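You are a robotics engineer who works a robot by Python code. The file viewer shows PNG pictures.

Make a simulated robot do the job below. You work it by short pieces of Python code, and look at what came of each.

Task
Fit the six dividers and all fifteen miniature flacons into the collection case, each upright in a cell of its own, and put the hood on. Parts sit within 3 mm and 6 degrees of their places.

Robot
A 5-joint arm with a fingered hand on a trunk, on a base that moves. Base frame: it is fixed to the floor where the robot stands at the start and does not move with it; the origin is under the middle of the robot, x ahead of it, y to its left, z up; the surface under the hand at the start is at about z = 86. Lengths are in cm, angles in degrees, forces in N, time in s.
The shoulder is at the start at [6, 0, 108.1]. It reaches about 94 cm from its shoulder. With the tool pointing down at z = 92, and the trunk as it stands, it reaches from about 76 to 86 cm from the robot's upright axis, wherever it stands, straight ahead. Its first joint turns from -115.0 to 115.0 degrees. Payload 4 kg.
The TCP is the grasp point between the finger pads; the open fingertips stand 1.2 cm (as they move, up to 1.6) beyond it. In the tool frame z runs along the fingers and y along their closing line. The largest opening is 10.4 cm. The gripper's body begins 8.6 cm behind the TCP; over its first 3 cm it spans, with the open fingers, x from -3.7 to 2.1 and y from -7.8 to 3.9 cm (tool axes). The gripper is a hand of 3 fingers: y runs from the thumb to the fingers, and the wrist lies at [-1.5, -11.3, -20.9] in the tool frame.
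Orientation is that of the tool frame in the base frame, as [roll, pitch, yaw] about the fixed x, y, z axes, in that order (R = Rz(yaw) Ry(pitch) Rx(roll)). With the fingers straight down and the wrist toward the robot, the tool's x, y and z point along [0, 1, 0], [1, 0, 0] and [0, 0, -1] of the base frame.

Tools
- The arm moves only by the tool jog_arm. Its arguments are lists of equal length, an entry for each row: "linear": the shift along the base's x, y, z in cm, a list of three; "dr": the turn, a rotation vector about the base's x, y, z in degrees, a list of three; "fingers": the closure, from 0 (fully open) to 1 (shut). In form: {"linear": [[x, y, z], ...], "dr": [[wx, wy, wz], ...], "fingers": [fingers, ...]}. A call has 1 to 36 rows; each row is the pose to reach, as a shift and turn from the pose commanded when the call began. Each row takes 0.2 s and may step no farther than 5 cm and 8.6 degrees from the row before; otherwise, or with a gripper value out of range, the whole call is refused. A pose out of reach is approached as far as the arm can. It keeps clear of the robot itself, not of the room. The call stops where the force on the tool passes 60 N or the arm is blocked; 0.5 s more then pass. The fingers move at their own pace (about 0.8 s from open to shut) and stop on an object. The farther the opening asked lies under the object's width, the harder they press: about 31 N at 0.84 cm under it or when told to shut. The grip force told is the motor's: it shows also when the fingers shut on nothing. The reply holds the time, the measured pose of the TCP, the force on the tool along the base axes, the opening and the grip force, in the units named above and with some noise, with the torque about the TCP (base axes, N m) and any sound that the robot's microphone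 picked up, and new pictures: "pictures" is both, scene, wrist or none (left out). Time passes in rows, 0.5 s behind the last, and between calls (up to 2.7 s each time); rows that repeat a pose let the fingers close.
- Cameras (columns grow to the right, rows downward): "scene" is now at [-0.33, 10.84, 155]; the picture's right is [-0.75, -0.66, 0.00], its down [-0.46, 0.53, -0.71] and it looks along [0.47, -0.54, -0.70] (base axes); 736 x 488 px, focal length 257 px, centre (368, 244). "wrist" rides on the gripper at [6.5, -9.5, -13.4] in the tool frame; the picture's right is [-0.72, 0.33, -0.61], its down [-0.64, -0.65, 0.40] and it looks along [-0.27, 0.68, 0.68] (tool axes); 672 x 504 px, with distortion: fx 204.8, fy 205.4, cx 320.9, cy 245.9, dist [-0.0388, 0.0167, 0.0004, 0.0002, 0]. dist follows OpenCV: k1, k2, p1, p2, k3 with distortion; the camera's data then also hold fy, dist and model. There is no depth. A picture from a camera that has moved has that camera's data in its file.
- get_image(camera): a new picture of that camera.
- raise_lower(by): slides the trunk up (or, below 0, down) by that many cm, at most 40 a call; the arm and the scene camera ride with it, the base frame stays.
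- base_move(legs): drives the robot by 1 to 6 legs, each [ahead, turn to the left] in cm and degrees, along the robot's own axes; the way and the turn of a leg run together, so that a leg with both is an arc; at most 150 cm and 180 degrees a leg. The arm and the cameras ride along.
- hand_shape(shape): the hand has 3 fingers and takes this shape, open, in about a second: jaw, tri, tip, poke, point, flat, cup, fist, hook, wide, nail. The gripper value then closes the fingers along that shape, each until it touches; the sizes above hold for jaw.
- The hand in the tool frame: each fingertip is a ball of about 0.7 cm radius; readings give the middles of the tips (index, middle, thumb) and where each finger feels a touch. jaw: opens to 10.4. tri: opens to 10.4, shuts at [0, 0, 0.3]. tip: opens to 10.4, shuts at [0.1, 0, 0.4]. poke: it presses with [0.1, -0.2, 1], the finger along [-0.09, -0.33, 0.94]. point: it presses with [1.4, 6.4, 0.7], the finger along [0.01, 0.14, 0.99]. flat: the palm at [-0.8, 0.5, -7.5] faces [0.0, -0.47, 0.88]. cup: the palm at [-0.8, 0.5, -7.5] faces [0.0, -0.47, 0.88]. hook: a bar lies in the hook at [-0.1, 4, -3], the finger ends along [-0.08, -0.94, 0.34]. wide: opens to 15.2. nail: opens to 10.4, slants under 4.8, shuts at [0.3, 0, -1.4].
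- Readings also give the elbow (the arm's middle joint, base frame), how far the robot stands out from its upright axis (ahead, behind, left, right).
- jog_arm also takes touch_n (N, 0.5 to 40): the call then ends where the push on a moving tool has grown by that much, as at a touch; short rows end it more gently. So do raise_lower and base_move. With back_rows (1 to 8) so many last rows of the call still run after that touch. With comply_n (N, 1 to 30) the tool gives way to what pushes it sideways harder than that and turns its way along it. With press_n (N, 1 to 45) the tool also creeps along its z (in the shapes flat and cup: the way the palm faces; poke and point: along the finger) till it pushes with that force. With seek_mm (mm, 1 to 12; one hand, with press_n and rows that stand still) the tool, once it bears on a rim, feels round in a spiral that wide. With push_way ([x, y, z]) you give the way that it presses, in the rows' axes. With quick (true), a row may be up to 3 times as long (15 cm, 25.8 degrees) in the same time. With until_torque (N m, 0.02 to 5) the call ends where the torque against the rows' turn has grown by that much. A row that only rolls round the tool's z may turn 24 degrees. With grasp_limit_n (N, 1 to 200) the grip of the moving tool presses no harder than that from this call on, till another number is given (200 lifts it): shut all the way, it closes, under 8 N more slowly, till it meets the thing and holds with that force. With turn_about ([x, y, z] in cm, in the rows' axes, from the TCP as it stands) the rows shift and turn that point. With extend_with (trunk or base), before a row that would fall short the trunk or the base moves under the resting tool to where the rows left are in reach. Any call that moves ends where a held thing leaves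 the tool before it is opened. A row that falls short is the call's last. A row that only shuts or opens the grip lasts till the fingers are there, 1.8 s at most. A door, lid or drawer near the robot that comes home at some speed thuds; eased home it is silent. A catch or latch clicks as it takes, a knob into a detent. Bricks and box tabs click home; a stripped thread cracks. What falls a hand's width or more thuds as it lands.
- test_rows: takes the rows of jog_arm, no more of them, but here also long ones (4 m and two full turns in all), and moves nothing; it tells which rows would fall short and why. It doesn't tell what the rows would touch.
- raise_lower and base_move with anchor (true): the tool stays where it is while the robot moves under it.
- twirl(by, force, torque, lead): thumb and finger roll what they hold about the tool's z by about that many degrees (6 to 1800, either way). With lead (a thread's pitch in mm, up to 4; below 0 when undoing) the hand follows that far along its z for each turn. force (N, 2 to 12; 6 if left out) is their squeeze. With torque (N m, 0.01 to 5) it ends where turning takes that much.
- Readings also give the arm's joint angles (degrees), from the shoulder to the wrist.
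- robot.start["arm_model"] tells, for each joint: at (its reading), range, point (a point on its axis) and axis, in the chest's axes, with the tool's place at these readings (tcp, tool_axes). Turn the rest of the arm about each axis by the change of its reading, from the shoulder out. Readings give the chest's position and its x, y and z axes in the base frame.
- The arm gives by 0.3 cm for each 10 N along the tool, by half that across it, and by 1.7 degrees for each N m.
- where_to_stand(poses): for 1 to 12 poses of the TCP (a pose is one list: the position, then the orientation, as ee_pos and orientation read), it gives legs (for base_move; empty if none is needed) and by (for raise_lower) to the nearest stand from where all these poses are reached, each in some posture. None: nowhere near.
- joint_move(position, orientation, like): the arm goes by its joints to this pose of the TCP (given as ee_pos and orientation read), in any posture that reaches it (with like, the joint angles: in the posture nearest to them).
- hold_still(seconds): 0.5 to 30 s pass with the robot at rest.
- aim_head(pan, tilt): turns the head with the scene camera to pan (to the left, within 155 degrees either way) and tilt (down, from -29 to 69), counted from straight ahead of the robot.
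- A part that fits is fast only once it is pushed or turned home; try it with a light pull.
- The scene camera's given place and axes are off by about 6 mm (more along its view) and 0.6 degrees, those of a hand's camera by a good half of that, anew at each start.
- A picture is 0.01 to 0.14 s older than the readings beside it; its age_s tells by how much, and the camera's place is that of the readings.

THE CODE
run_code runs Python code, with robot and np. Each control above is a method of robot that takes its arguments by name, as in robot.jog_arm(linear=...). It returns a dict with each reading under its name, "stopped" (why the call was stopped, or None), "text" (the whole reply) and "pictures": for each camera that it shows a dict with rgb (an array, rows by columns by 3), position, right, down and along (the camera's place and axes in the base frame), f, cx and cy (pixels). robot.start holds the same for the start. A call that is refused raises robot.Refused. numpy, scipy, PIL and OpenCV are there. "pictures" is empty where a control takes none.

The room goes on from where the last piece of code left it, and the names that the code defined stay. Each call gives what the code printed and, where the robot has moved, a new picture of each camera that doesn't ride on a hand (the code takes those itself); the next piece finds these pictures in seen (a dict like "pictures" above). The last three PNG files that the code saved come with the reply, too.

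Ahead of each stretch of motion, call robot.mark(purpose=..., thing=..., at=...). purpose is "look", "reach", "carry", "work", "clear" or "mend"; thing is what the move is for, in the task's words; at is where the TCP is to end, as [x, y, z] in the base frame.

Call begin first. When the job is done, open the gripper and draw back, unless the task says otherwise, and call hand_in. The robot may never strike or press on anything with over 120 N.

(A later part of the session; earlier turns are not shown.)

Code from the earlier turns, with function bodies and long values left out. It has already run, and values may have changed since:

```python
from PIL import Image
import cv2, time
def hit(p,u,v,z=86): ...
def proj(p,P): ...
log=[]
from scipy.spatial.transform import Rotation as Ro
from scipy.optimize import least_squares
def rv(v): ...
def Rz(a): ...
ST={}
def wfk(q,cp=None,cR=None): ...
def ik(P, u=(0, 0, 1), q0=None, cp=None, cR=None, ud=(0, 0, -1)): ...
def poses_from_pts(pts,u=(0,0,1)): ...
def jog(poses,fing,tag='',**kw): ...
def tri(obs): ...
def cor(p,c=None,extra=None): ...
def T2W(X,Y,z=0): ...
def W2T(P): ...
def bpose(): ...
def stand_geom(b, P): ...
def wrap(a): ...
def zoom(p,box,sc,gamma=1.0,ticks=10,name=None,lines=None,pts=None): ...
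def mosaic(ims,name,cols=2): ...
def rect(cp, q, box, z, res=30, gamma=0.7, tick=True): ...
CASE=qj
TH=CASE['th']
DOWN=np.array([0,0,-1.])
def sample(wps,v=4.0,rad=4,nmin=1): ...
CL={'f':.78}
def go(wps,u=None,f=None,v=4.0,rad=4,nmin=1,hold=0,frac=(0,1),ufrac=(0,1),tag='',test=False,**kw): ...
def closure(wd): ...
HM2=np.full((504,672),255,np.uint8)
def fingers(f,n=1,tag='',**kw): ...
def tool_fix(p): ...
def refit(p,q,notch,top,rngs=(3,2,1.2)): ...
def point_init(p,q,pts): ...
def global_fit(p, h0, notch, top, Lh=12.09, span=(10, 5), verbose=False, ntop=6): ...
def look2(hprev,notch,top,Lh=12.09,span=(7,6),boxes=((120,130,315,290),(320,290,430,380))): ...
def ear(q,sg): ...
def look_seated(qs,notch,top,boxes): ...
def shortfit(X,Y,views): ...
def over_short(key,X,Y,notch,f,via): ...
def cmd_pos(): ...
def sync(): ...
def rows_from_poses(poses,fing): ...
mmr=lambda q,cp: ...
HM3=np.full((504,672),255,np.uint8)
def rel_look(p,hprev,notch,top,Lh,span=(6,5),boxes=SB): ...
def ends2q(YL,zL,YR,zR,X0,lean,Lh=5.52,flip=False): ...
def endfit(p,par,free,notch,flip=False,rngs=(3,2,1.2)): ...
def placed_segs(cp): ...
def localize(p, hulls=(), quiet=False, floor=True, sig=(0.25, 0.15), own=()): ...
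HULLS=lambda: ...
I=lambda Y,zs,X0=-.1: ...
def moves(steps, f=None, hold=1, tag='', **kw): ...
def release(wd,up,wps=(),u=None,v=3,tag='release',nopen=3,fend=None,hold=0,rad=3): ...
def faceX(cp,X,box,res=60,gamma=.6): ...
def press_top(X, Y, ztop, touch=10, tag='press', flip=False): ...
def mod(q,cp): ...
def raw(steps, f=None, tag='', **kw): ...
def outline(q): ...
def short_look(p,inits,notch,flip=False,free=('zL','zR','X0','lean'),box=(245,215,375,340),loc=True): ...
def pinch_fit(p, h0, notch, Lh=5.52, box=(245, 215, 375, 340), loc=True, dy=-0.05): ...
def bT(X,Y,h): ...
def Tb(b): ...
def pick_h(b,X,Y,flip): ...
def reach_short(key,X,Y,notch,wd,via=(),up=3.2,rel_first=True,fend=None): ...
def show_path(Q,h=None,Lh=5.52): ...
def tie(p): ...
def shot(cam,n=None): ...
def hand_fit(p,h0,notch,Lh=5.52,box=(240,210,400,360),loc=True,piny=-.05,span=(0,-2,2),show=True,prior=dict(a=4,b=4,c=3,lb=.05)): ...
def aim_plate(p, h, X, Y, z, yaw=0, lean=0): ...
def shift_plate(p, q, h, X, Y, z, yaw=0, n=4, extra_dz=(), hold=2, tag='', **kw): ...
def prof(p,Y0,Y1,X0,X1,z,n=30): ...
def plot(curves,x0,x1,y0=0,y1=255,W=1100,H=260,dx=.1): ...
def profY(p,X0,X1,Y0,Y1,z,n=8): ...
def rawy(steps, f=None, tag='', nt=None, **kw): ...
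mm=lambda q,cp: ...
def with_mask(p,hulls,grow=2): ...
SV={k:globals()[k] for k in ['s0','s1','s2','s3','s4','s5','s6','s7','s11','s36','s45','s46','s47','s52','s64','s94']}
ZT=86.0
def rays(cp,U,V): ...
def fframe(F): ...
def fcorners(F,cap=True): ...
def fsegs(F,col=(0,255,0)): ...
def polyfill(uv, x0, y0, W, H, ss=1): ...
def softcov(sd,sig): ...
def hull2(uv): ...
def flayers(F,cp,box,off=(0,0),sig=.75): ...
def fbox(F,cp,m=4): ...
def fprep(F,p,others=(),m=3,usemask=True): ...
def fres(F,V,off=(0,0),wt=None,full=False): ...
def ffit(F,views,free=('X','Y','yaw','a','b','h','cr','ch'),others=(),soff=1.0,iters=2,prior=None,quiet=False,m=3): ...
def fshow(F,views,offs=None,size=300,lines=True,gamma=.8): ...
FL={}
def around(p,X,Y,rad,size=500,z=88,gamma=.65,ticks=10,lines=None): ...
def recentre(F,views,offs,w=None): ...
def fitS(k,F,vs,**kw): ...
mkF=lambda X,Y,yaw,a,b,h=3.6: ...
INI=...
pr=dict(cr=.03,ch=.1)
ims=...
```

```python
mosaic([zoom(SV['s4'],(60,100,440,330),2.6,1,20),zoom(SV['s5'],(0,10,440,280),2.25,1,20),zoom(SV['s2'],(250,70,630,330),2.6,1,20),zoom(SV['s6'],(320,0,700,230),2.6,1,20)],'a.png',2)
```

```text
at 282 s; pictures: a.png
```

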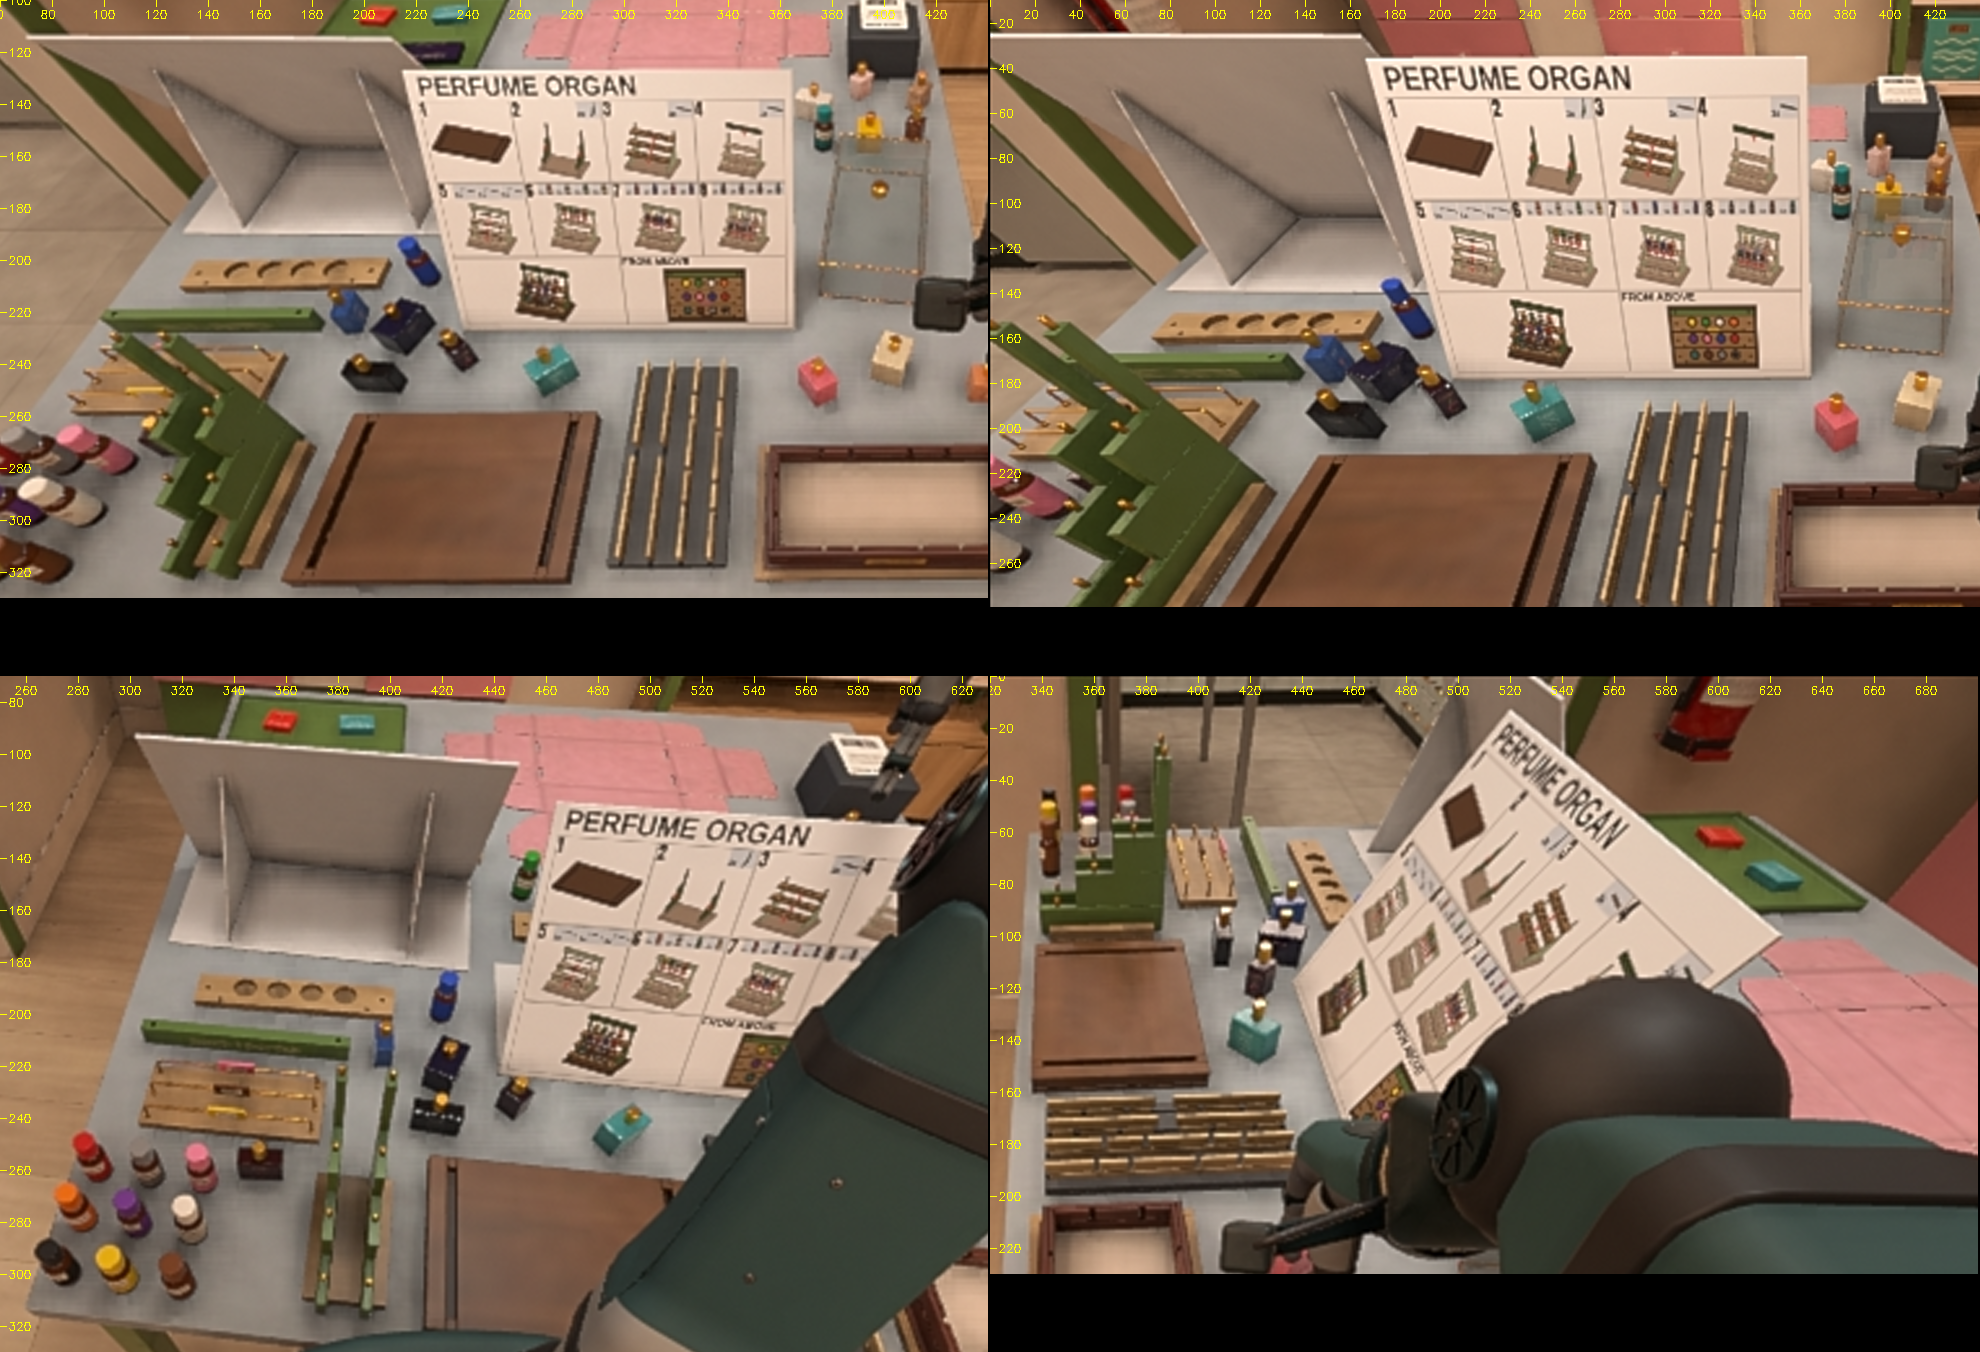

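```python
def px(tile,x,y):
    b,sc,ox,oy={'s4':((60,100),2.6,0,0),'s5':((0,10),2.25,990,0),'s2':((250,70),2.6,0,676),'s6':((320,0),2.6,990,676)}[tile]
    return (cor(SV[tile]),b[0]+(x-ox)/sc-.5,b[1]+(y-oy)/sc-.5)
for nm,obs in dict(sheetTL=[px('s4',403,71),px('s5',1366,58),px('s2',557,802),px('s6',1510,710)],sheetTR=[px('s4',792,70),px('s5',1806,57),px('s6',1782,936)],
  sheetBL=[px('s4',465,328),px('s5',1454,376),px('s2',498,1072),px('s6',1294,985)],sheetBR=[px('s4',794,329),px('s5',1810,377)],
  frameR=[px('s4',165,336),px('s5',1045,319),px('s2',392,1072)],frameL=[px('s4',115,336),px('s2',342,1070)],stepR1=[px('s4',206,410),px('s5',1115,409),px('s2',383,1150)],stepR2=[px('s4',211,476),px('s5',1124,504),px('s2',375,1216)],stepR3=[px('s4',216,541),px('s5',1132,580),px('s2',369,1280)],
  bluebottle=[px('s4',408,241),px('s5',1393,284),px('s2',448,976)],pinkbottle=[px('s4',72,430),px('s2',198,1151)],whiteb=[px('s4',34,483),px('s2',183,1202)],brownb=[px('s2',173,1260),px('s6',1048,825)],
  knob=[px('s4',880,188),px('s5',1902,233)],tealb=[px('s4',824,110),px('s5',1841,171)],sheetB_TR=[px('s4',390,39),px('s5',1360,36),px('s2',517,765)],hoodFL=[px('s4',821,266),px('s5',1838,304)],hoodFR=[px('s4',921,270),px('s5',1951,309)],hoodBL=[px('s4',834,134),px('s5',1848,192)],hoodBR=[px('s4',927,139),px('s5',1952,196)]).items():
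    P,e=tri(obs); print(nm,W2T(P).round(1),e)
```

```text
sheetTL [ 39.4  52.  112.6] [0.14, 0.18, 0.18, 0.32]
sheetTR [ 39.4  10.2 112.6] [0.35, 0.36, 0.54]
sheetBL [24.8 52.1 86.5] [0.19, 0.54, 0.26, 0.94]
sheetBR [24.2 10.2 86.7] [0.02, 0.02]
frameR [  8.6  66.3 106.2] [0.64, 0.62, 0.41]
frameL [  8.5  70.7 106.2] [0.1, 0.1]
stepR1 [ 5.4 66.1 99.3] [1.43, 4.24, 1.84]
stepR2 [ 0.3 66.3 94.7] [0.16, 0.32, 0.11]
stepR3 [-4.7 66.3 90.8] [0.21, 0.17, 0.24]
bluebottle [34.1 59.4 92.7] [0.17, 0.35, 0.13]
pinkbottle [ 6.3 84.8 93.2] [0.44, 0.43]
whiteb [ 0.4 85.1 93. ] [0.21, 0.21]
brownb [-5.8 84.8 92.7] [1.19, 0.78]
knob [42.5 -1.3 93.8] [0.04, 0.05]
tealb [62.   5.7 92.3] [0.14, 0.16]
sheetB_TR [ 46.   55.6 112.5] [0.26, 0.32, 0.26]
hoodFL [29.   6.9 93.1] [0.27, 0.34]
hoodFR [28.6 -5.7 92.7] [0.43, 0.54]
hoodBL [56.7  4.5 91.9] [0.79, 0.96]
hoodBR [55.1 -9.4 92.1] [0.4, 0.49]
at 282 s; pictures: none, as the robot has not moved
```

```python
UF=np.array([0,-.04,1.]); UF/=np.linalg.norm(UF); CAPT=np.array([-.2,.1,0])
def grasp_pose(F,dz=0,cp=None,cR=None,q0=None):
    C=T2W(F['X'],F['Y'],ZT+3.65+1.6+dz); b=bpose() if cp is None else np.array([cp[0],cp[1],np.degrees(np.arctan2(cR[1,0],cR[0,0]))])
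    q=[-stand_geom(b,C)[2],40,90,10,0] if q0 is None else q0; P=C
    for i in range(3): q,e=ik(P,UF,q,cp,cR); R=wfk(q,cp,cR)[1]; P=C-R@CAPT
    return P,R,q,e
def look_fl(k,free=('X','Y','yaw','a','b','h','cr','ch'),mask=None,name='a.png'):
    p=shot('wrist'); p['mask']=HM2 if mask is None else mask; p['extra']=np.zeros(6); oth=[G for j,G in FL.items() if j!=k]
    F=ffit(FL[k],[p],free=('X','Y','yaw'),soff=0,others=oth,iters=2,m=6,quiet=True)
    F=ffit(F,[p],free=free,soff=0,others=oth,iters=2,prior=dict(cr=.05,ch=.15,h=.15))
    mosaic(fshow(F,[p],size=600)+fshow(F,[p],size=600,lines=False),name); return p,F
P,R,q,e=grasp_pose(FL['pink'],2.5); print(W2T(P),q,e)
robot.mark(purpose='reach',thing='pink flacon',at=P.round(1).tolist())
r=release(1.25,6.0,[P+[0,0,1.6],P],u=UF,v=2.6,tag='over pink',hold=2,fend=closure(2.7)); print(r['fingertips'])
w100=shot('wrist'); Image.fromarray(w100['rgb']).save('w.png')
```

```text
[15.09  7.31 93.75] [-33.25  42.08  83.84  14.78   0.02] 1.258528465281039e-06
STOP: None time_s 285.2 | ee_pos [34.5, -49.81, 93.77] | orientation [178.0, 0.2, 146.5] | wrist_force [0.9, -0.2, 0.4] | ft_torque [-0.01, 0.0, 0.02] | width 2.44 | grip_force 0.0 | joint angles [-33.3, 42.1, 0.0, 83.4, 0.0, 15.4, -0.3] | robot x, y, heading [-7.97, -110.05, 23.0] | chest position [-7.95, -110.15, 109.3]
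  >> mean force: [-0.14, 0.15, -0.07]
  >> joints allow a turn about the tool's z of: [0.0, 0.0]
[[0.61, 1.94, 0.36], [-1.09, 2.0, 0.34], [0.01, -1.97, 0.23]]
at 285 s; pictures: scene, w.png
```

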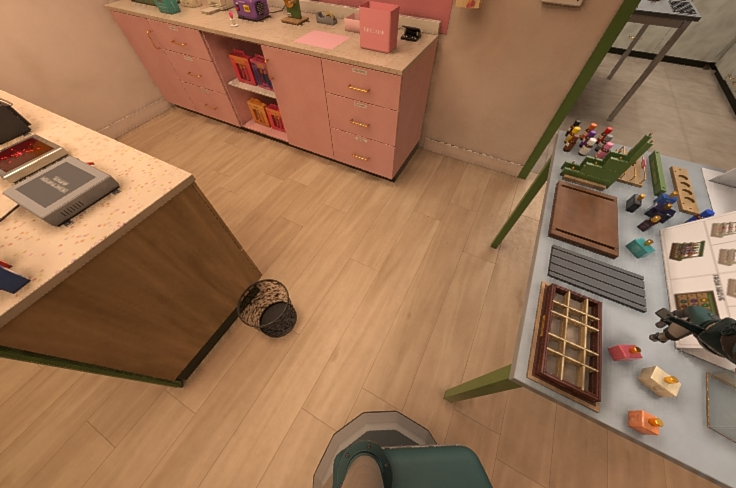

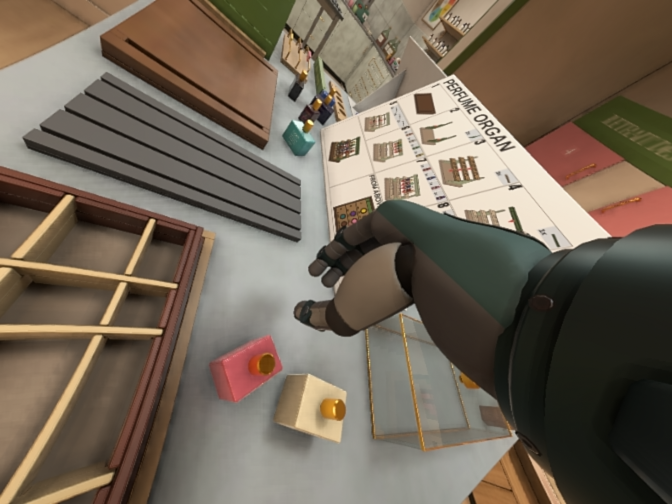

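```python
c=cor(w100); print(W2T(w100['tp']),W2T(c['position']))
Ls=fsegs(FL['pink'])+fsegs(FL['cream'])+[s[:2]+((255,255,0),) for s in placed_segs(c)]+fsegs(FL['teal'])
zoom(c,(0,100,500,504),2,.8,20,'a.png',lines=Ls)
s100=shot('scene',6); c=cor(s100)
zoom(c,(520,260,736,460),4.5,.8,20,'b.png',lines=fsegs(FL['pink'])+fsegs(FL['cream'])+fsegs(FL['orange']),pts=proj(c,[ST['p']]));
```

```text
[15.03  7.35 93.7 ] [  4.58   1.37 107.2 ]
at 285 s; pictures: a.png, b.png
```

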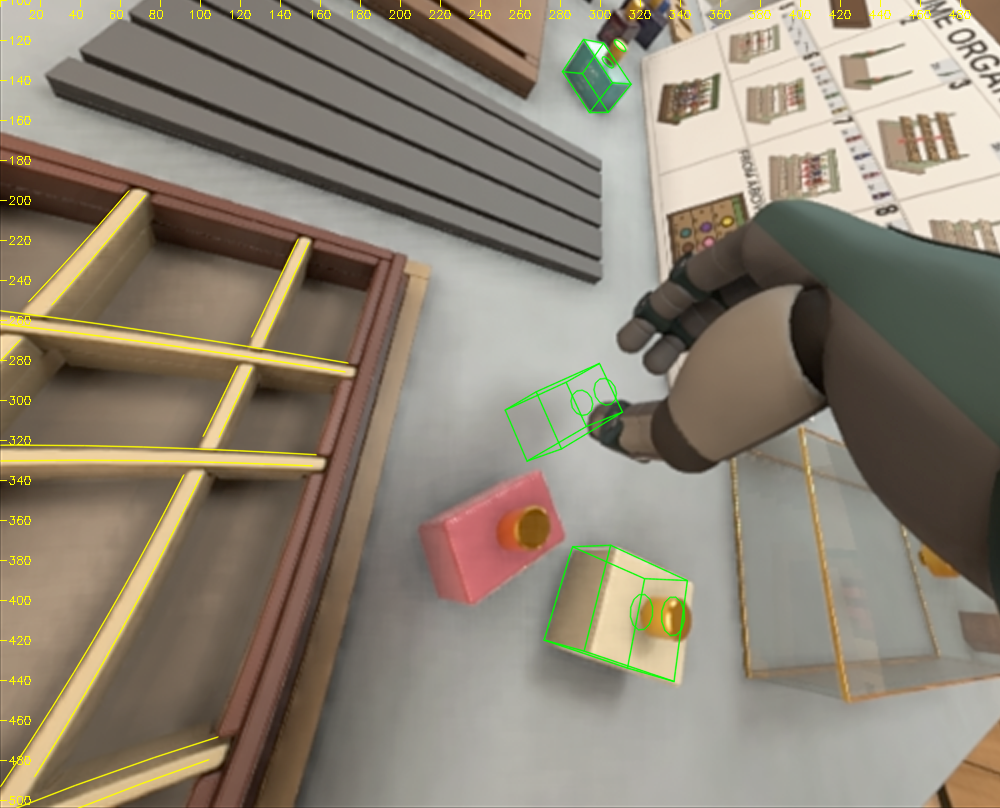

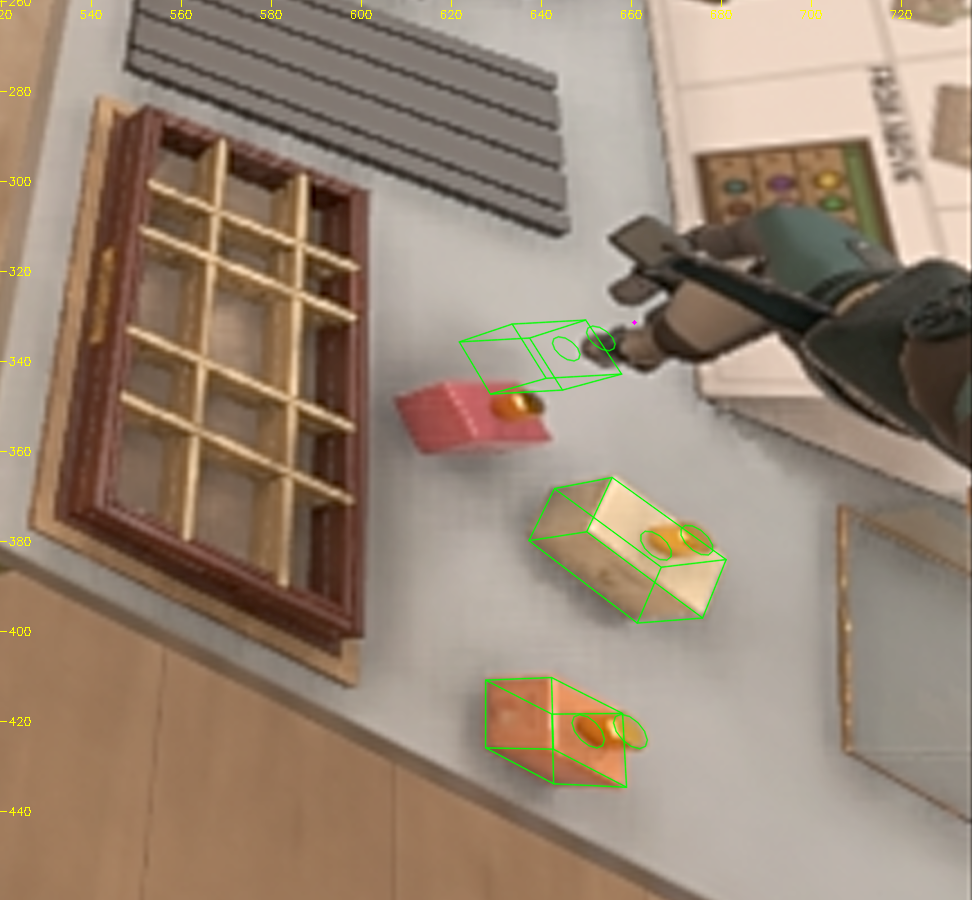

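```python
ims=[]
for nm in ('w93','w94','w95','w97','w99','w100'):
    c=cor(globals()[nm]); ims.append(zoom(c,(180,250,480,504),1.7,.8,20,lines=fsegs(FL['pink'])))
mosaic(ims,'a.png',3)
print(log[-1][1]['text'])
F=ffit(dict(FL['pink'],X=12.6,Y=3.6),[w100,s100],free=('X','Y','yaw'),soff=0,iters=3,m=8)
F=ffit(F,[w100,s100],free=('X','Y','yaw','a','b','h','cr','ch','rx','ry','z'),soff=[0,1],iters=2)
mosaic(fshow(F,[w100,s100],ffit.offs,size=500),'b.png')
```

```text
time_s: 285.2
ee_pos: [34.5, -49.81, 93.77]
orientation: [178.0, 0.2, 146.5]
wrist_force: [0.9, -0.2, 0.4]
mean force: [-0.14, 0.15, -0.07]
ft_torque: [-0.01, 0.0, 0.02]
width: 2.44
grip_force: 0.0
shape: jaw
fingertips: [[0.61, 1.94, 0.36], [-1.09, 2.0, 0.34], [0.01, -1.97, 0.23]]
joint angles: [-33.3, 42.1, 0.0, 83.4, 0.0, 15.4, -0.3]
elbow: [11.86, -86.57, 131.71]
joints allow a turn about the tool's z of: [0.0, 0.0]
trunk travel left (down, up): [-60.5, 38.5]
robot x, y, heading: [-7.97, -110.05, 23.0]
stands out: [68.4, 28.6, 42.8, 32.6]
chest position: [-7.95, -110.15, 109.3]
chest axes: [[0.9206, 0.3906, -0.0001], [-0.3906, 0.9206, -0.0001], [0.0, 0.0002, 1.0]]
head pan, tilt: [87.9, 55.0]
X=13.10(0.00) Y=3.19(0.00) yaw=34.61(0.19) rms [19.5 18.2] offs [[0.0, 0.0], [0.0, 0.0]]
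Traceback (most recent call last):
  File "code179", line 7, in <module>
    F=ffit(F,[w100,s100],free=('X','Y','yaw','a','b','h','cr','ch','rx','ry','z'),soff=[0,1],iters=2)
  File "code171", line 84, in ffit
    x0=np.r_[[F[k] for k in free],offs[use].ravel()]/sc
              ~^^^
KeyError: 'rx'
at 285 s; pictures: a.png
```

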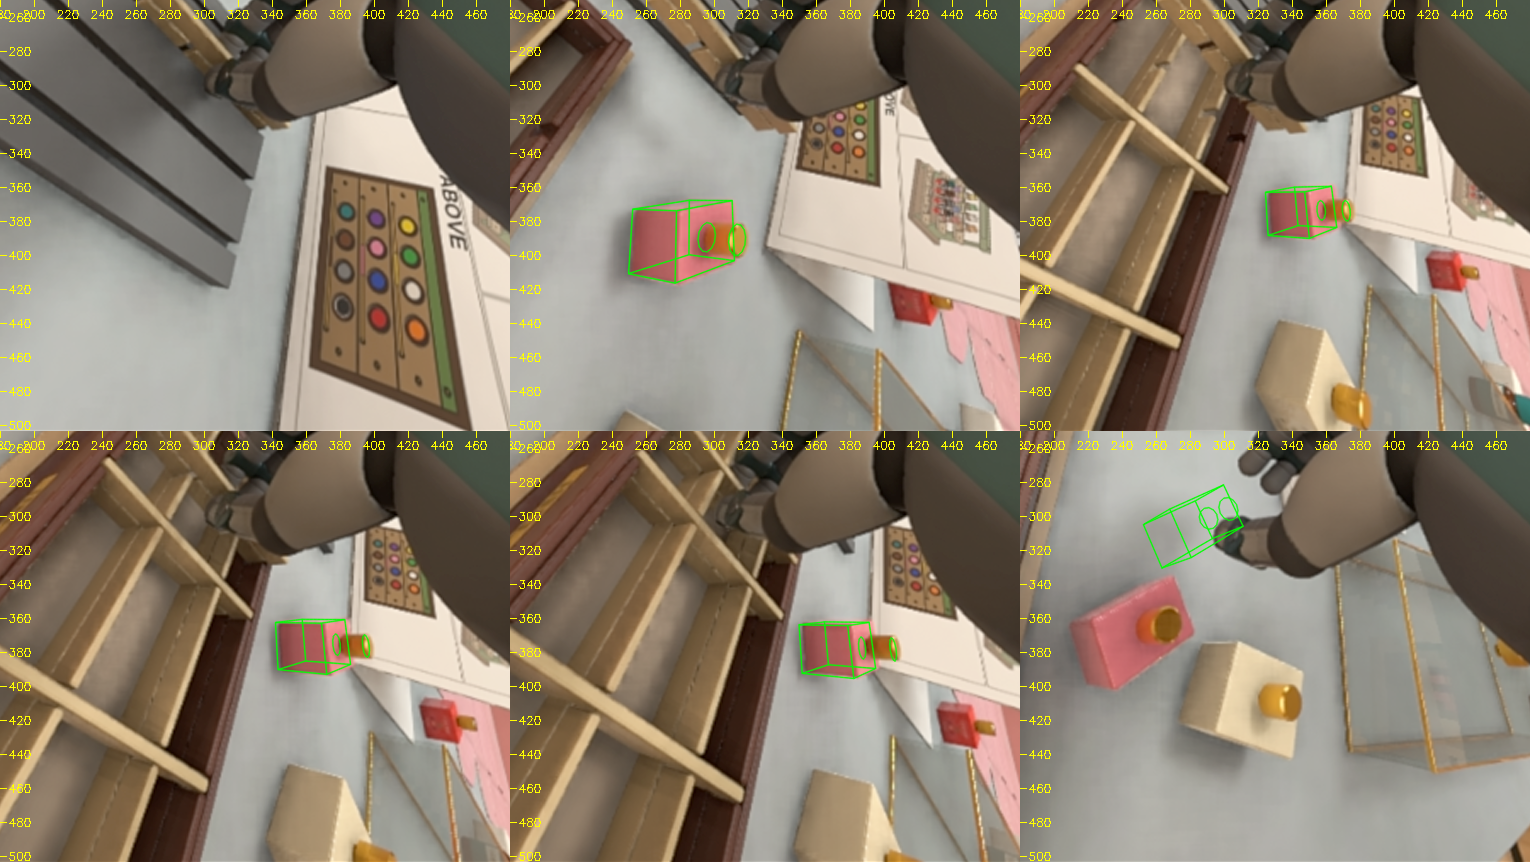

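```python
p0=np.array(log[-2][1]['ee_pos']); print(log[-2][0],p0)
pts,t=sample([p0,p0+[0,0,6.0],P+[0,0,1.6],P],2.6,3); print(W2T(pts).round(1).tolist())
F=ffit(dict(F,rx=0,ry=0,z=86),[w100,s100],free=('X','Y','yaw','a','b','h','cr','ch','rx','ry','z'),soff=[0,1],iters=3,m=5)
mosaic(fshow(F,[w100,s100],ffit.offs,size=500),'b.png')
w101=shot('wrist'); print(np.abs(w101['rgb'].astype(float)-w100['rgb'])[330:410,200:290].mean())
```

```text
b home [ 19.56 -48.43  89.23]
[[0.1, 7.0, 89.7], [0.1, 7.0, 91.2], [0.3, 7.0, 93.5], [2.0, 7.1, 95.1], [4.4, 7.1, 95.3], [6.9, 7.2, 95.3], [9.3, 7.2, 95.3], [11.7, 7.3, 95.3], [14.0, 7.3, 95.1], [15.1, 7.3, 94.2], [15.1, 7.3, 93.7]]
X=15.54(0.03) Y=3.56(0.01) yaw=34.45(0.18) a=5.08(0.05) b=3.29(0.01) h=3.78(0.03) cr=1.10(0.01) ch=1.56(0.02) rx=3.24(0.20) ry=23.27(0.34) z=81.76(0.06) rms [15. 17.] offs [[0.0, 0.0], [0.2, -4.4]]
1.0189814814814815
at 285 s; pictures: b.png
```

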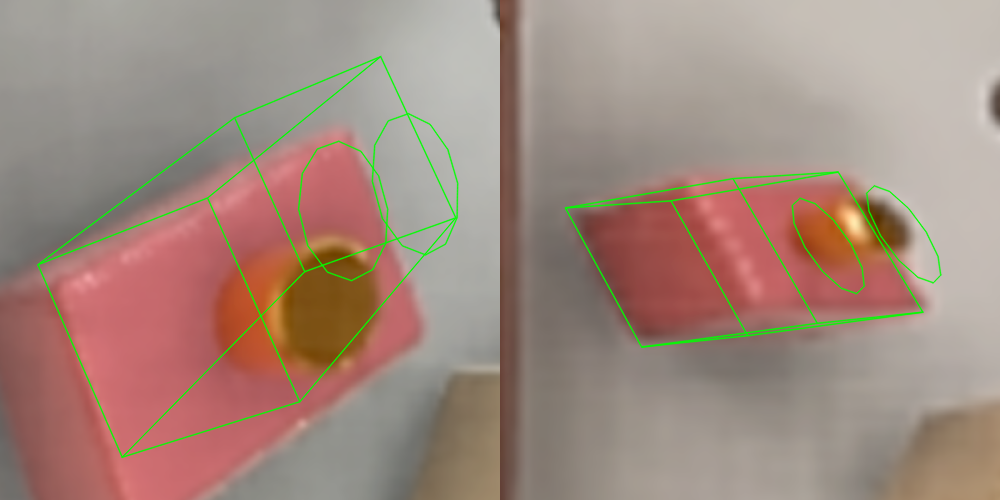

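```python
Pc,e=tri([(cor(w100),266.5,362.5),(cor(s100),638,349.5)]); print(W2T(Pc),e, W2T(hit(cor(w100),266.5,362.5,91.65)))
T=W2T(hit(cor(w100),266.5,362.5,91.65))
F=ffit(dict(FL['pink'],X=T[0],Y=T[1],yaw=34),[w100],free=('X','Y','yaw'),soff=0,iters=3,m=6)
F=ffit(F,[w100,s100],free=('X','Y','yaw','a','b','h','cr','ch'),soff=[0,1],iters=3,m=4)
mosaic(fshow(F,[w100,s100],ffit.offs,size=500),'b.png')
```

```text
[12.17  1.91 91.48] [0.67, 0.32] [12.14  1.88 91.65]
X=12.14(0.00) Y=1.80(0.00) yaw=26.89(0.10) rms [8.3] offs [[0.0, 0.0]]
X=12.04(0.01) Y=1.81(0.00) yaw=27.18(0.10) a=4.06(0.01) b=2.90(0.01) h=3.81(0.03) cr=0.63(0.00) ch=2.07(0.01) rms [ 8.  12.3] offs [[0.0, 0.0], [-1.6, -0.4]]
at 285 s; pictures: b.png
```

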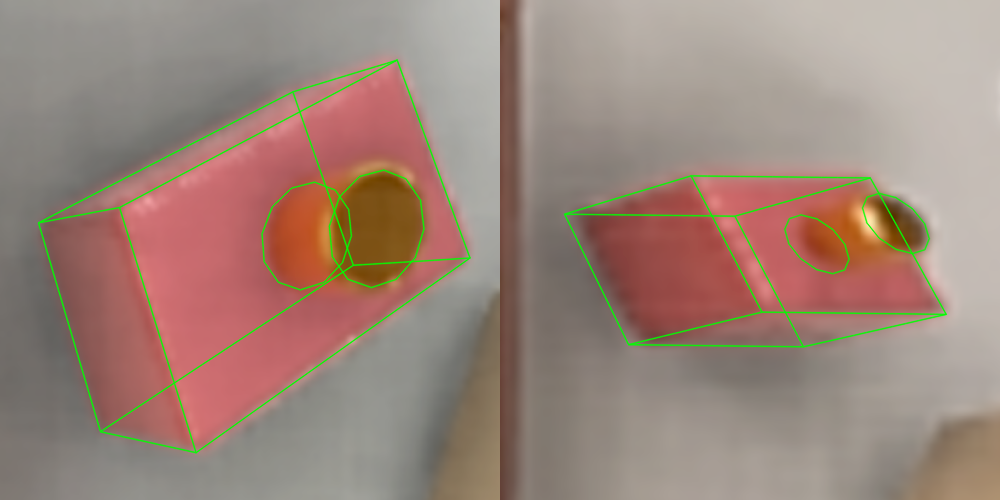

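```python
FL['pink']=dict(FL['pink'],X=12.13,Y=1.8,yaw=27.0,a=4.0,b=2.85,h=3.68,cr=.63,ch=2.0)
def to_pose(p,P,R,via=(),v=2.5,rad=1.5,f=None,hold=0,tag='',frac=(0,1),**kw):
    # go to a pose given in the frame of picture p (taken at the present rest), relative to the commanded pose
    sync(); off=ST['pc']-p['tp']; u0=ST['R'].T@DOWN; u=R.T@DOWN
    pts,t=sample([ST['pc']]+[w+off for w in via]+[P+off],v,rad)
    po=poses_from_pts(pts,u0+t[:,None]*(u-u0)); po+=[po[-1]]*hold
    f0=CL['f']; f=f0 if f is None else f; ff=list(f0+(f-f0)*np.clip((t-frac[0])/(frac[1]-frac[0]),0,1))+[f]*hold
    r=jog(po,ff,tag,**kw); CL['f']=f; return r
P,R,q,e=grasp_pose(FL['pink'],0,q0=ST['q'])
robot.mark(purpose='reach',thing='pink flacon',at=P.round(1).tolist())
r=to_pose(w100,P,R,via=[P+[0,0,2.7]],v=1.8,rad=1.0,hold=2,tag='down pink')
w102=shot('wrist'); w102['extra']=np.zeros(6)
HM4=cv2.bitwise_and(HM2,HM3).copy(); cv2.ellipse(HM4,(313,314),(24,18),0,0,360,0,-1); cv2.circle(HM4,(317,268),12,0,-1); cv2.circle(HM4,(331,278),12,0,-1)
w102['mask']=HM4
F=ffit(FL['pink'],[w102],free=('X','Y','yaw'),soff=0,iters=2,m=5)
capT=lambda p,F:p['tR'].T@(T2W(F['X'],F['Y'],ZT+F['h']+F['ch'])-p['tp'])
print('cap top in tool',capT(w102,F),r['fingertips'])
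q_=dict(cor(w102)); q_['rgb']=(w102['rgb']*(.6+.4*(HM4>0))[...,None]).astype(np.uint8)
mosaic([zoom(cor(w102),(240,240,360,350),6,.8,20,lines=fsegs(F)),zoom(q_,(240,240,360,350),6,.8,20)],'a.png')
```

```text
STOP: None time_s 287.0 | ee_pos [30.57, -55.01, 91.35] | orientation [177.6, 0.2, 146.6] | wrist_force [0.1, 0.4, 0.2] | ft_torque [0.03, 0.01, 0.0] | width 2.42 | grip_force 0.1 | joint angles [-33.5, 35.7, 0.0, 100.3, 0.0, 4.7, -0.1] | robot x, y, heading [-7.97, -110.05, 23.0] | chest position [-7.96, -110.15, 109.3]
  >> mean force: [0.3, -0.17, -0.2]
  >> joints allow a turn about the tool's z of: [0.0, 0.0]
X=12.03(0.01) Y=1.86(0.01) yaw=28.48(0.23) rms [6.8] offs [[0.0, 0.0]]
cap top in tool [-0.1   0.15 -0.46] [[0.61, 1.94, 0.36], [-1.09, 2.0, 0.34], [0.01, -2.13, 0.32]]
at 287 s; pictures: scene, a.png
```

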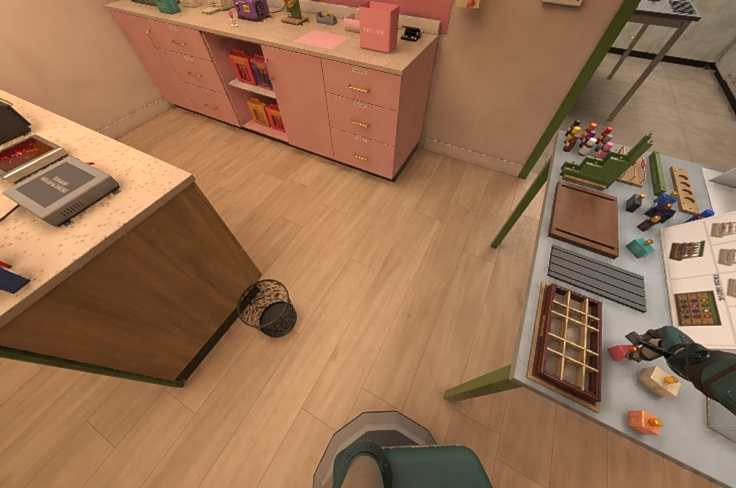

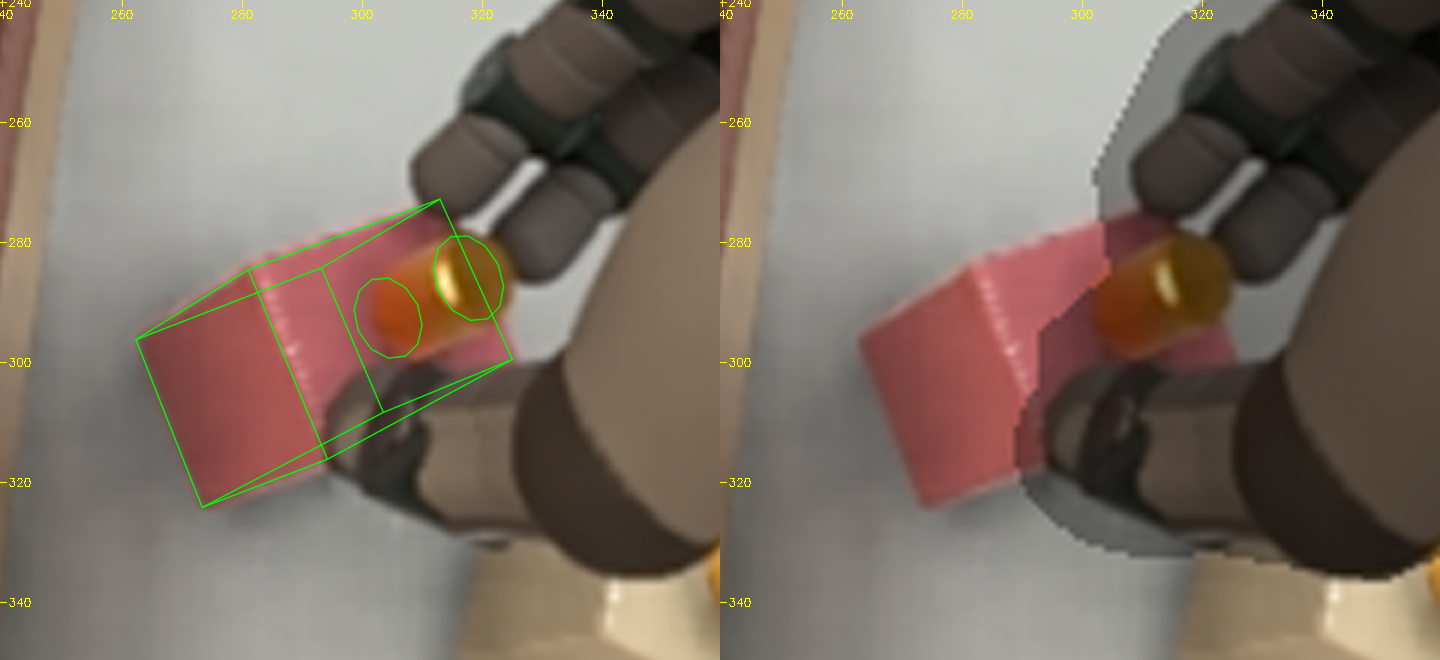

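```python
r=fingers(1.0,2,'grip pink',grasp_limit_n=8); print(r['fingertips'])
w103=shot('wrist'); w103['extra']=np.zeros(6); w103['mask']=HM4
F=ffit(F,[w103],free=('X','Y','yaw'),soff=0,iters=2,m=5)
print('cap top in tool',capT(w103,F))
mosaic([zoom(cor(w103),(250,230,370,350),7,.8,10,lines=fsegs(F)),zoom(cor(w103),(250,230,370,350),7,.8,10)],'a.png')
```

```text
STOP: None time_s 288.5 | ee_pos [30.56, -54.99, 91.38] | orientation [177.6, 0.2, 146.6] | wrist_force [0.0, -0.1, 0.4] | ft_torque [-0.01, 0.05, 0.03] | width 0.56 | grip_force 6.1 | joint angles [-33.6, 35.7, 0.0, 100.3, 0.0, 4.8, -0.1] | robot x, y, heading [-7.97, -110.05, 23.0] | chest position [-7.96, -110.15, 109.3]
  >> mean force: [0.15, 0.13, 0.08]
  >> touch: [[0.29, 0.76, 0.43], [-0.72, 0.39, 0.42], [0.16, -0.51, 0.26]]
  >> joints allow a turn about the tool's z of: [0.0, 0.0]
[[0.59, 1.25, 0.39], [-1.14, 0.71, 0.43], [0.01, -1.08, 0.3]]
X=12.02(0.01) Y=1.95(0.01) yaw=25.59(0.23) rms [7.8] offs [[0.0, 0.0]]
cap top in tool [-0.08  0.21 -0.44]
at 289 s; pictures: scene, a.png
```

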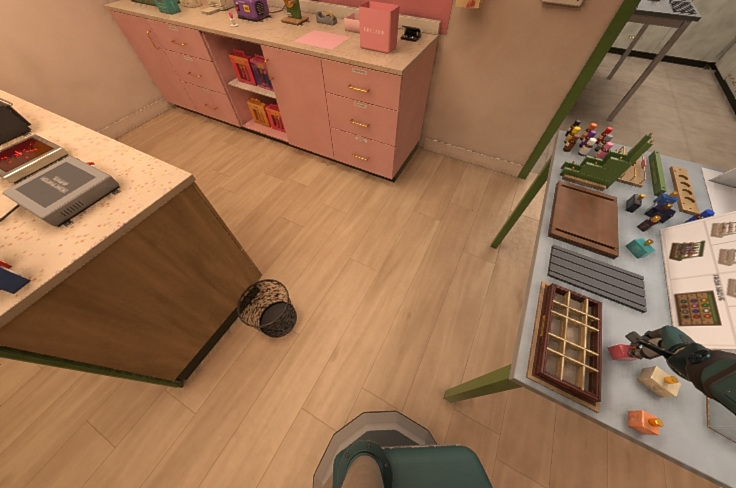

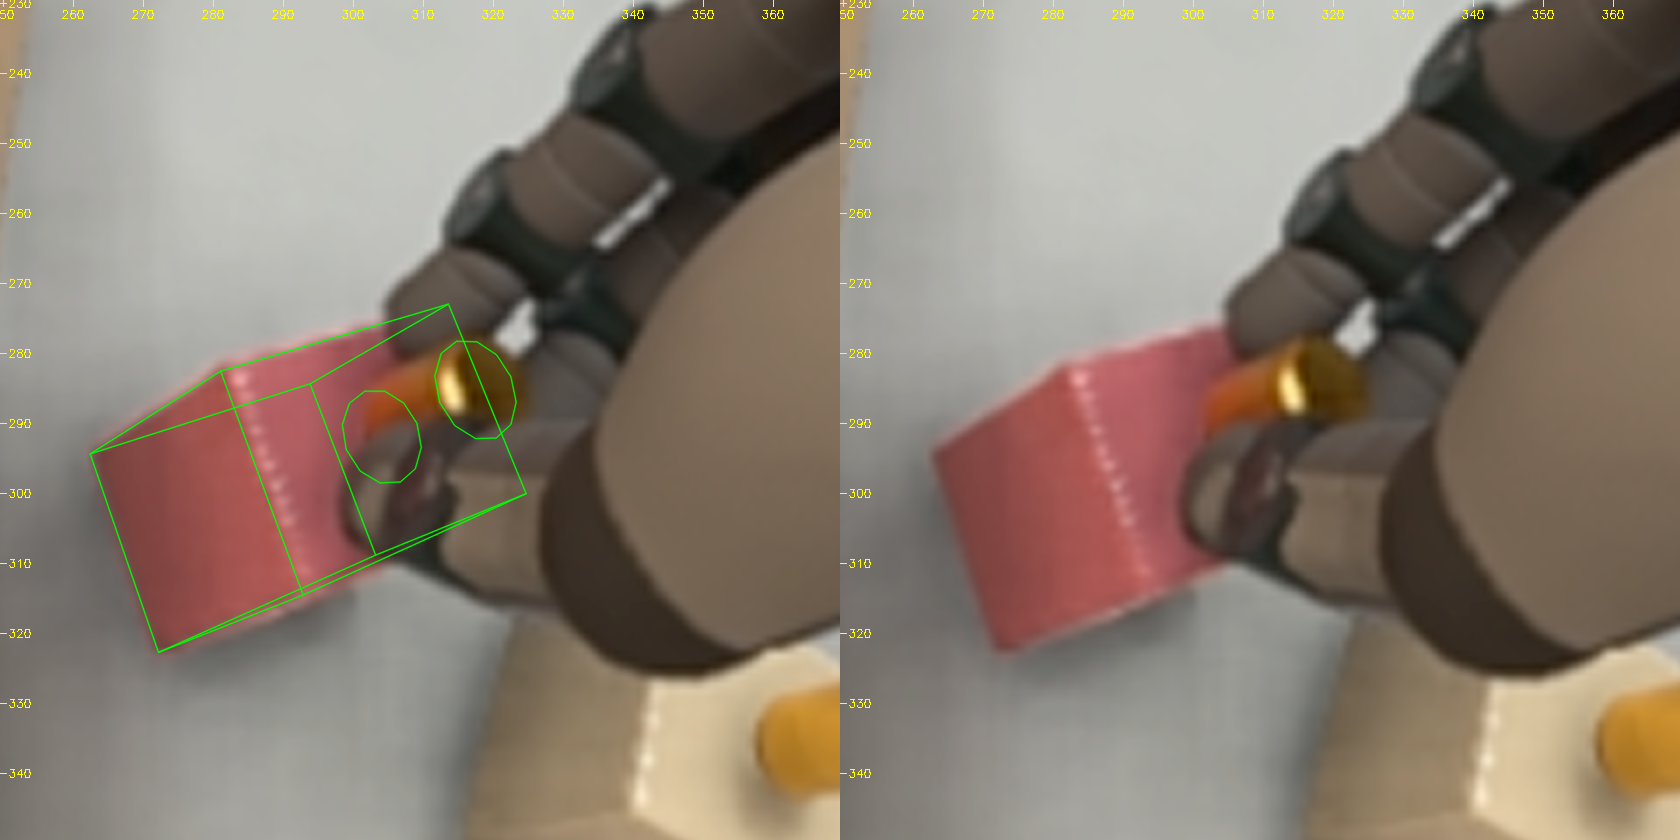

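```python
HM5=cv2.bitwise_and(HM2,HM3).copy(); HM5[245:335,275:335]=255
cv2.fillPoly(HM5,[np.array([(302,272),(310,262),(311,255),(319,247),(329,243),(340,243),(340,335),(335,328),(327,321),(318,319),(305,314),(297,308),(295,300),(298,291),(299,286),(304,281)],np.int32)],0)
def F2h(p,F):
    tp,tR=tool_fix(p); o,R=fframe(F); return (tR.T@(o-tp),tR.T@R)
def h2F(tp,tR,h,F):
    o=tp+tR@h[0]; R=tR@h[1]; top=F['h']+F['ch']*.5; c=W2T(o+R@[0,0,top])
    zz=R[:,2]; ax=np.cross([0,0,1],zz); s_=np.linalg.norm(ax); Rt=rv(ax/(s_+1e-12)*np.degrees(np.arcsin(s_))); R0=Rt.T@R; yaw=np.degrees(np.arctan2(R0[1,0],R0[0,0]))
    w=np.degrees(Ro.from_matrix(Rz(yaw).T@R).as_rotvec())
    return dict(F,X=c[0],Y=c[1],z=c[2]-top,yaw=wrap(yaw-TH),rx=w[0],ry=w[1])
def frep(F,name=''):
    o,R=fframe(F); t=Rz(-TH)@R[:,2]; print(name,'cap %.2f %.2f'%(F['X'],F['Y']),'bottom',W2T(o),'yaw %.1f'%F['yaw'],'tilt X %.1f Y %.1f'%(np.degrees(t[0]),np.degrees(t[1])))
PF={}
def held(k,h,loc=False,show=True,p=None,prior=dict(X=.04,Y=.04,z=.04,rx=1.,ry=1.),big=False):
    p=shot('wrist') if p is None else p; p['mask']=HM5; p['extra']=np.zeros(6)
    if loc:
        F=h2F(p['tp'],p['tR'],h,FL[k]); localize(p,[fcorners(F)]+[P for G in PF.values() for P in (fcorners(G)[:8],fcorners(G)[8:])],floor=False)
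    F=h2F(*tool_fix(p),h,FL[k])
    F=ffit(F,[p],free=('yaw','rx','ry'),soff=0,iters=1,m=4,prior=dict(rx=3,ry=3),quiet=True)
    F=ffit(F,[p],free=('X','Y','z','yaw','rx','ry'),soff=0,iters=2,m=2,prior={j:v/4 for j,v in prior.items()},quiet=True); frep(F,k+' rms %.0f'%ffit.rms[0])
    h=F2h(p,F); print('   in hand: cap',h[0]+h[1]@[0,0,F['h']+F['ch']],'axis',np.degrees(-h[1][:,2])[:2],'yaw %.1f'%np.degrees(np.arctan2(h[1][1,0],h[1][0,0])))
    if show:
        c=cor(p); Ls=fsegs(F)+([s[:2]+((255,255,0),) for s in placed_segs(c)] if loc else [])
        zoom(c,(170,190,400,400) if big else (230,240,350,360),4 if big else 6,.75,20,'a.png',lines=Ls)
    return p,F,h
hp=F2h(w103,dict(F,yaw=26.5,z=86))
robot.mark(purpose='carry',thing='pink flacon',at=T2W(-3.56,9.55,92.3).round(1).tolist())
r=go([ST['p']+[0,0,8]],v=2.2,hold=1,tag='lift pink'); print(r['fingertips'])
w104,F,hp=held('pink',hp)
```

```text
STOP: None time_s 290.2 | ee_pos [30.52, -54.94, 99.23] | orientation [177.7, 0.0, 146.8] | wrist_force [-0.3, 0.6, -1.6] | ft_torque [0.0, 0.02, -0.01] | width 0.51 | grip_force 8.6 | joint angles [-33.7, 27.8, 0.0, 97.9, 0.0, 15.0, 0.0] | robot x, y, heading [-7.97, -110.05, 23.0] | chest position [-7.95, -110.15, 109.3]
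  >> touch: [[0.42, 0.82, 0.34], [-0.55, 0.55, 0.36], [0.14, -0.49, 0.31]]
  >> joints allow a turn about the tool's z of: [0.0, 0.0]
   err [-0.04  0.05 -0.15] [ 0.03  0.22 -0.07]
[[0.66, 1.1, 0.41], [-1.14, 0.71, 0.43], [0.01, -1.0, 0.27]]
pink rms 7 cap 11.97 2.01 bottom [12.02  1.96 94.18] yaw 27.3 tilt X -0.6 Y 0.6
   in hand: cap [-0.05  0.22 -0.46] axis [-0.79 -2.55] yaw 126.3
at 290 s; pictures: scene, a.png
```

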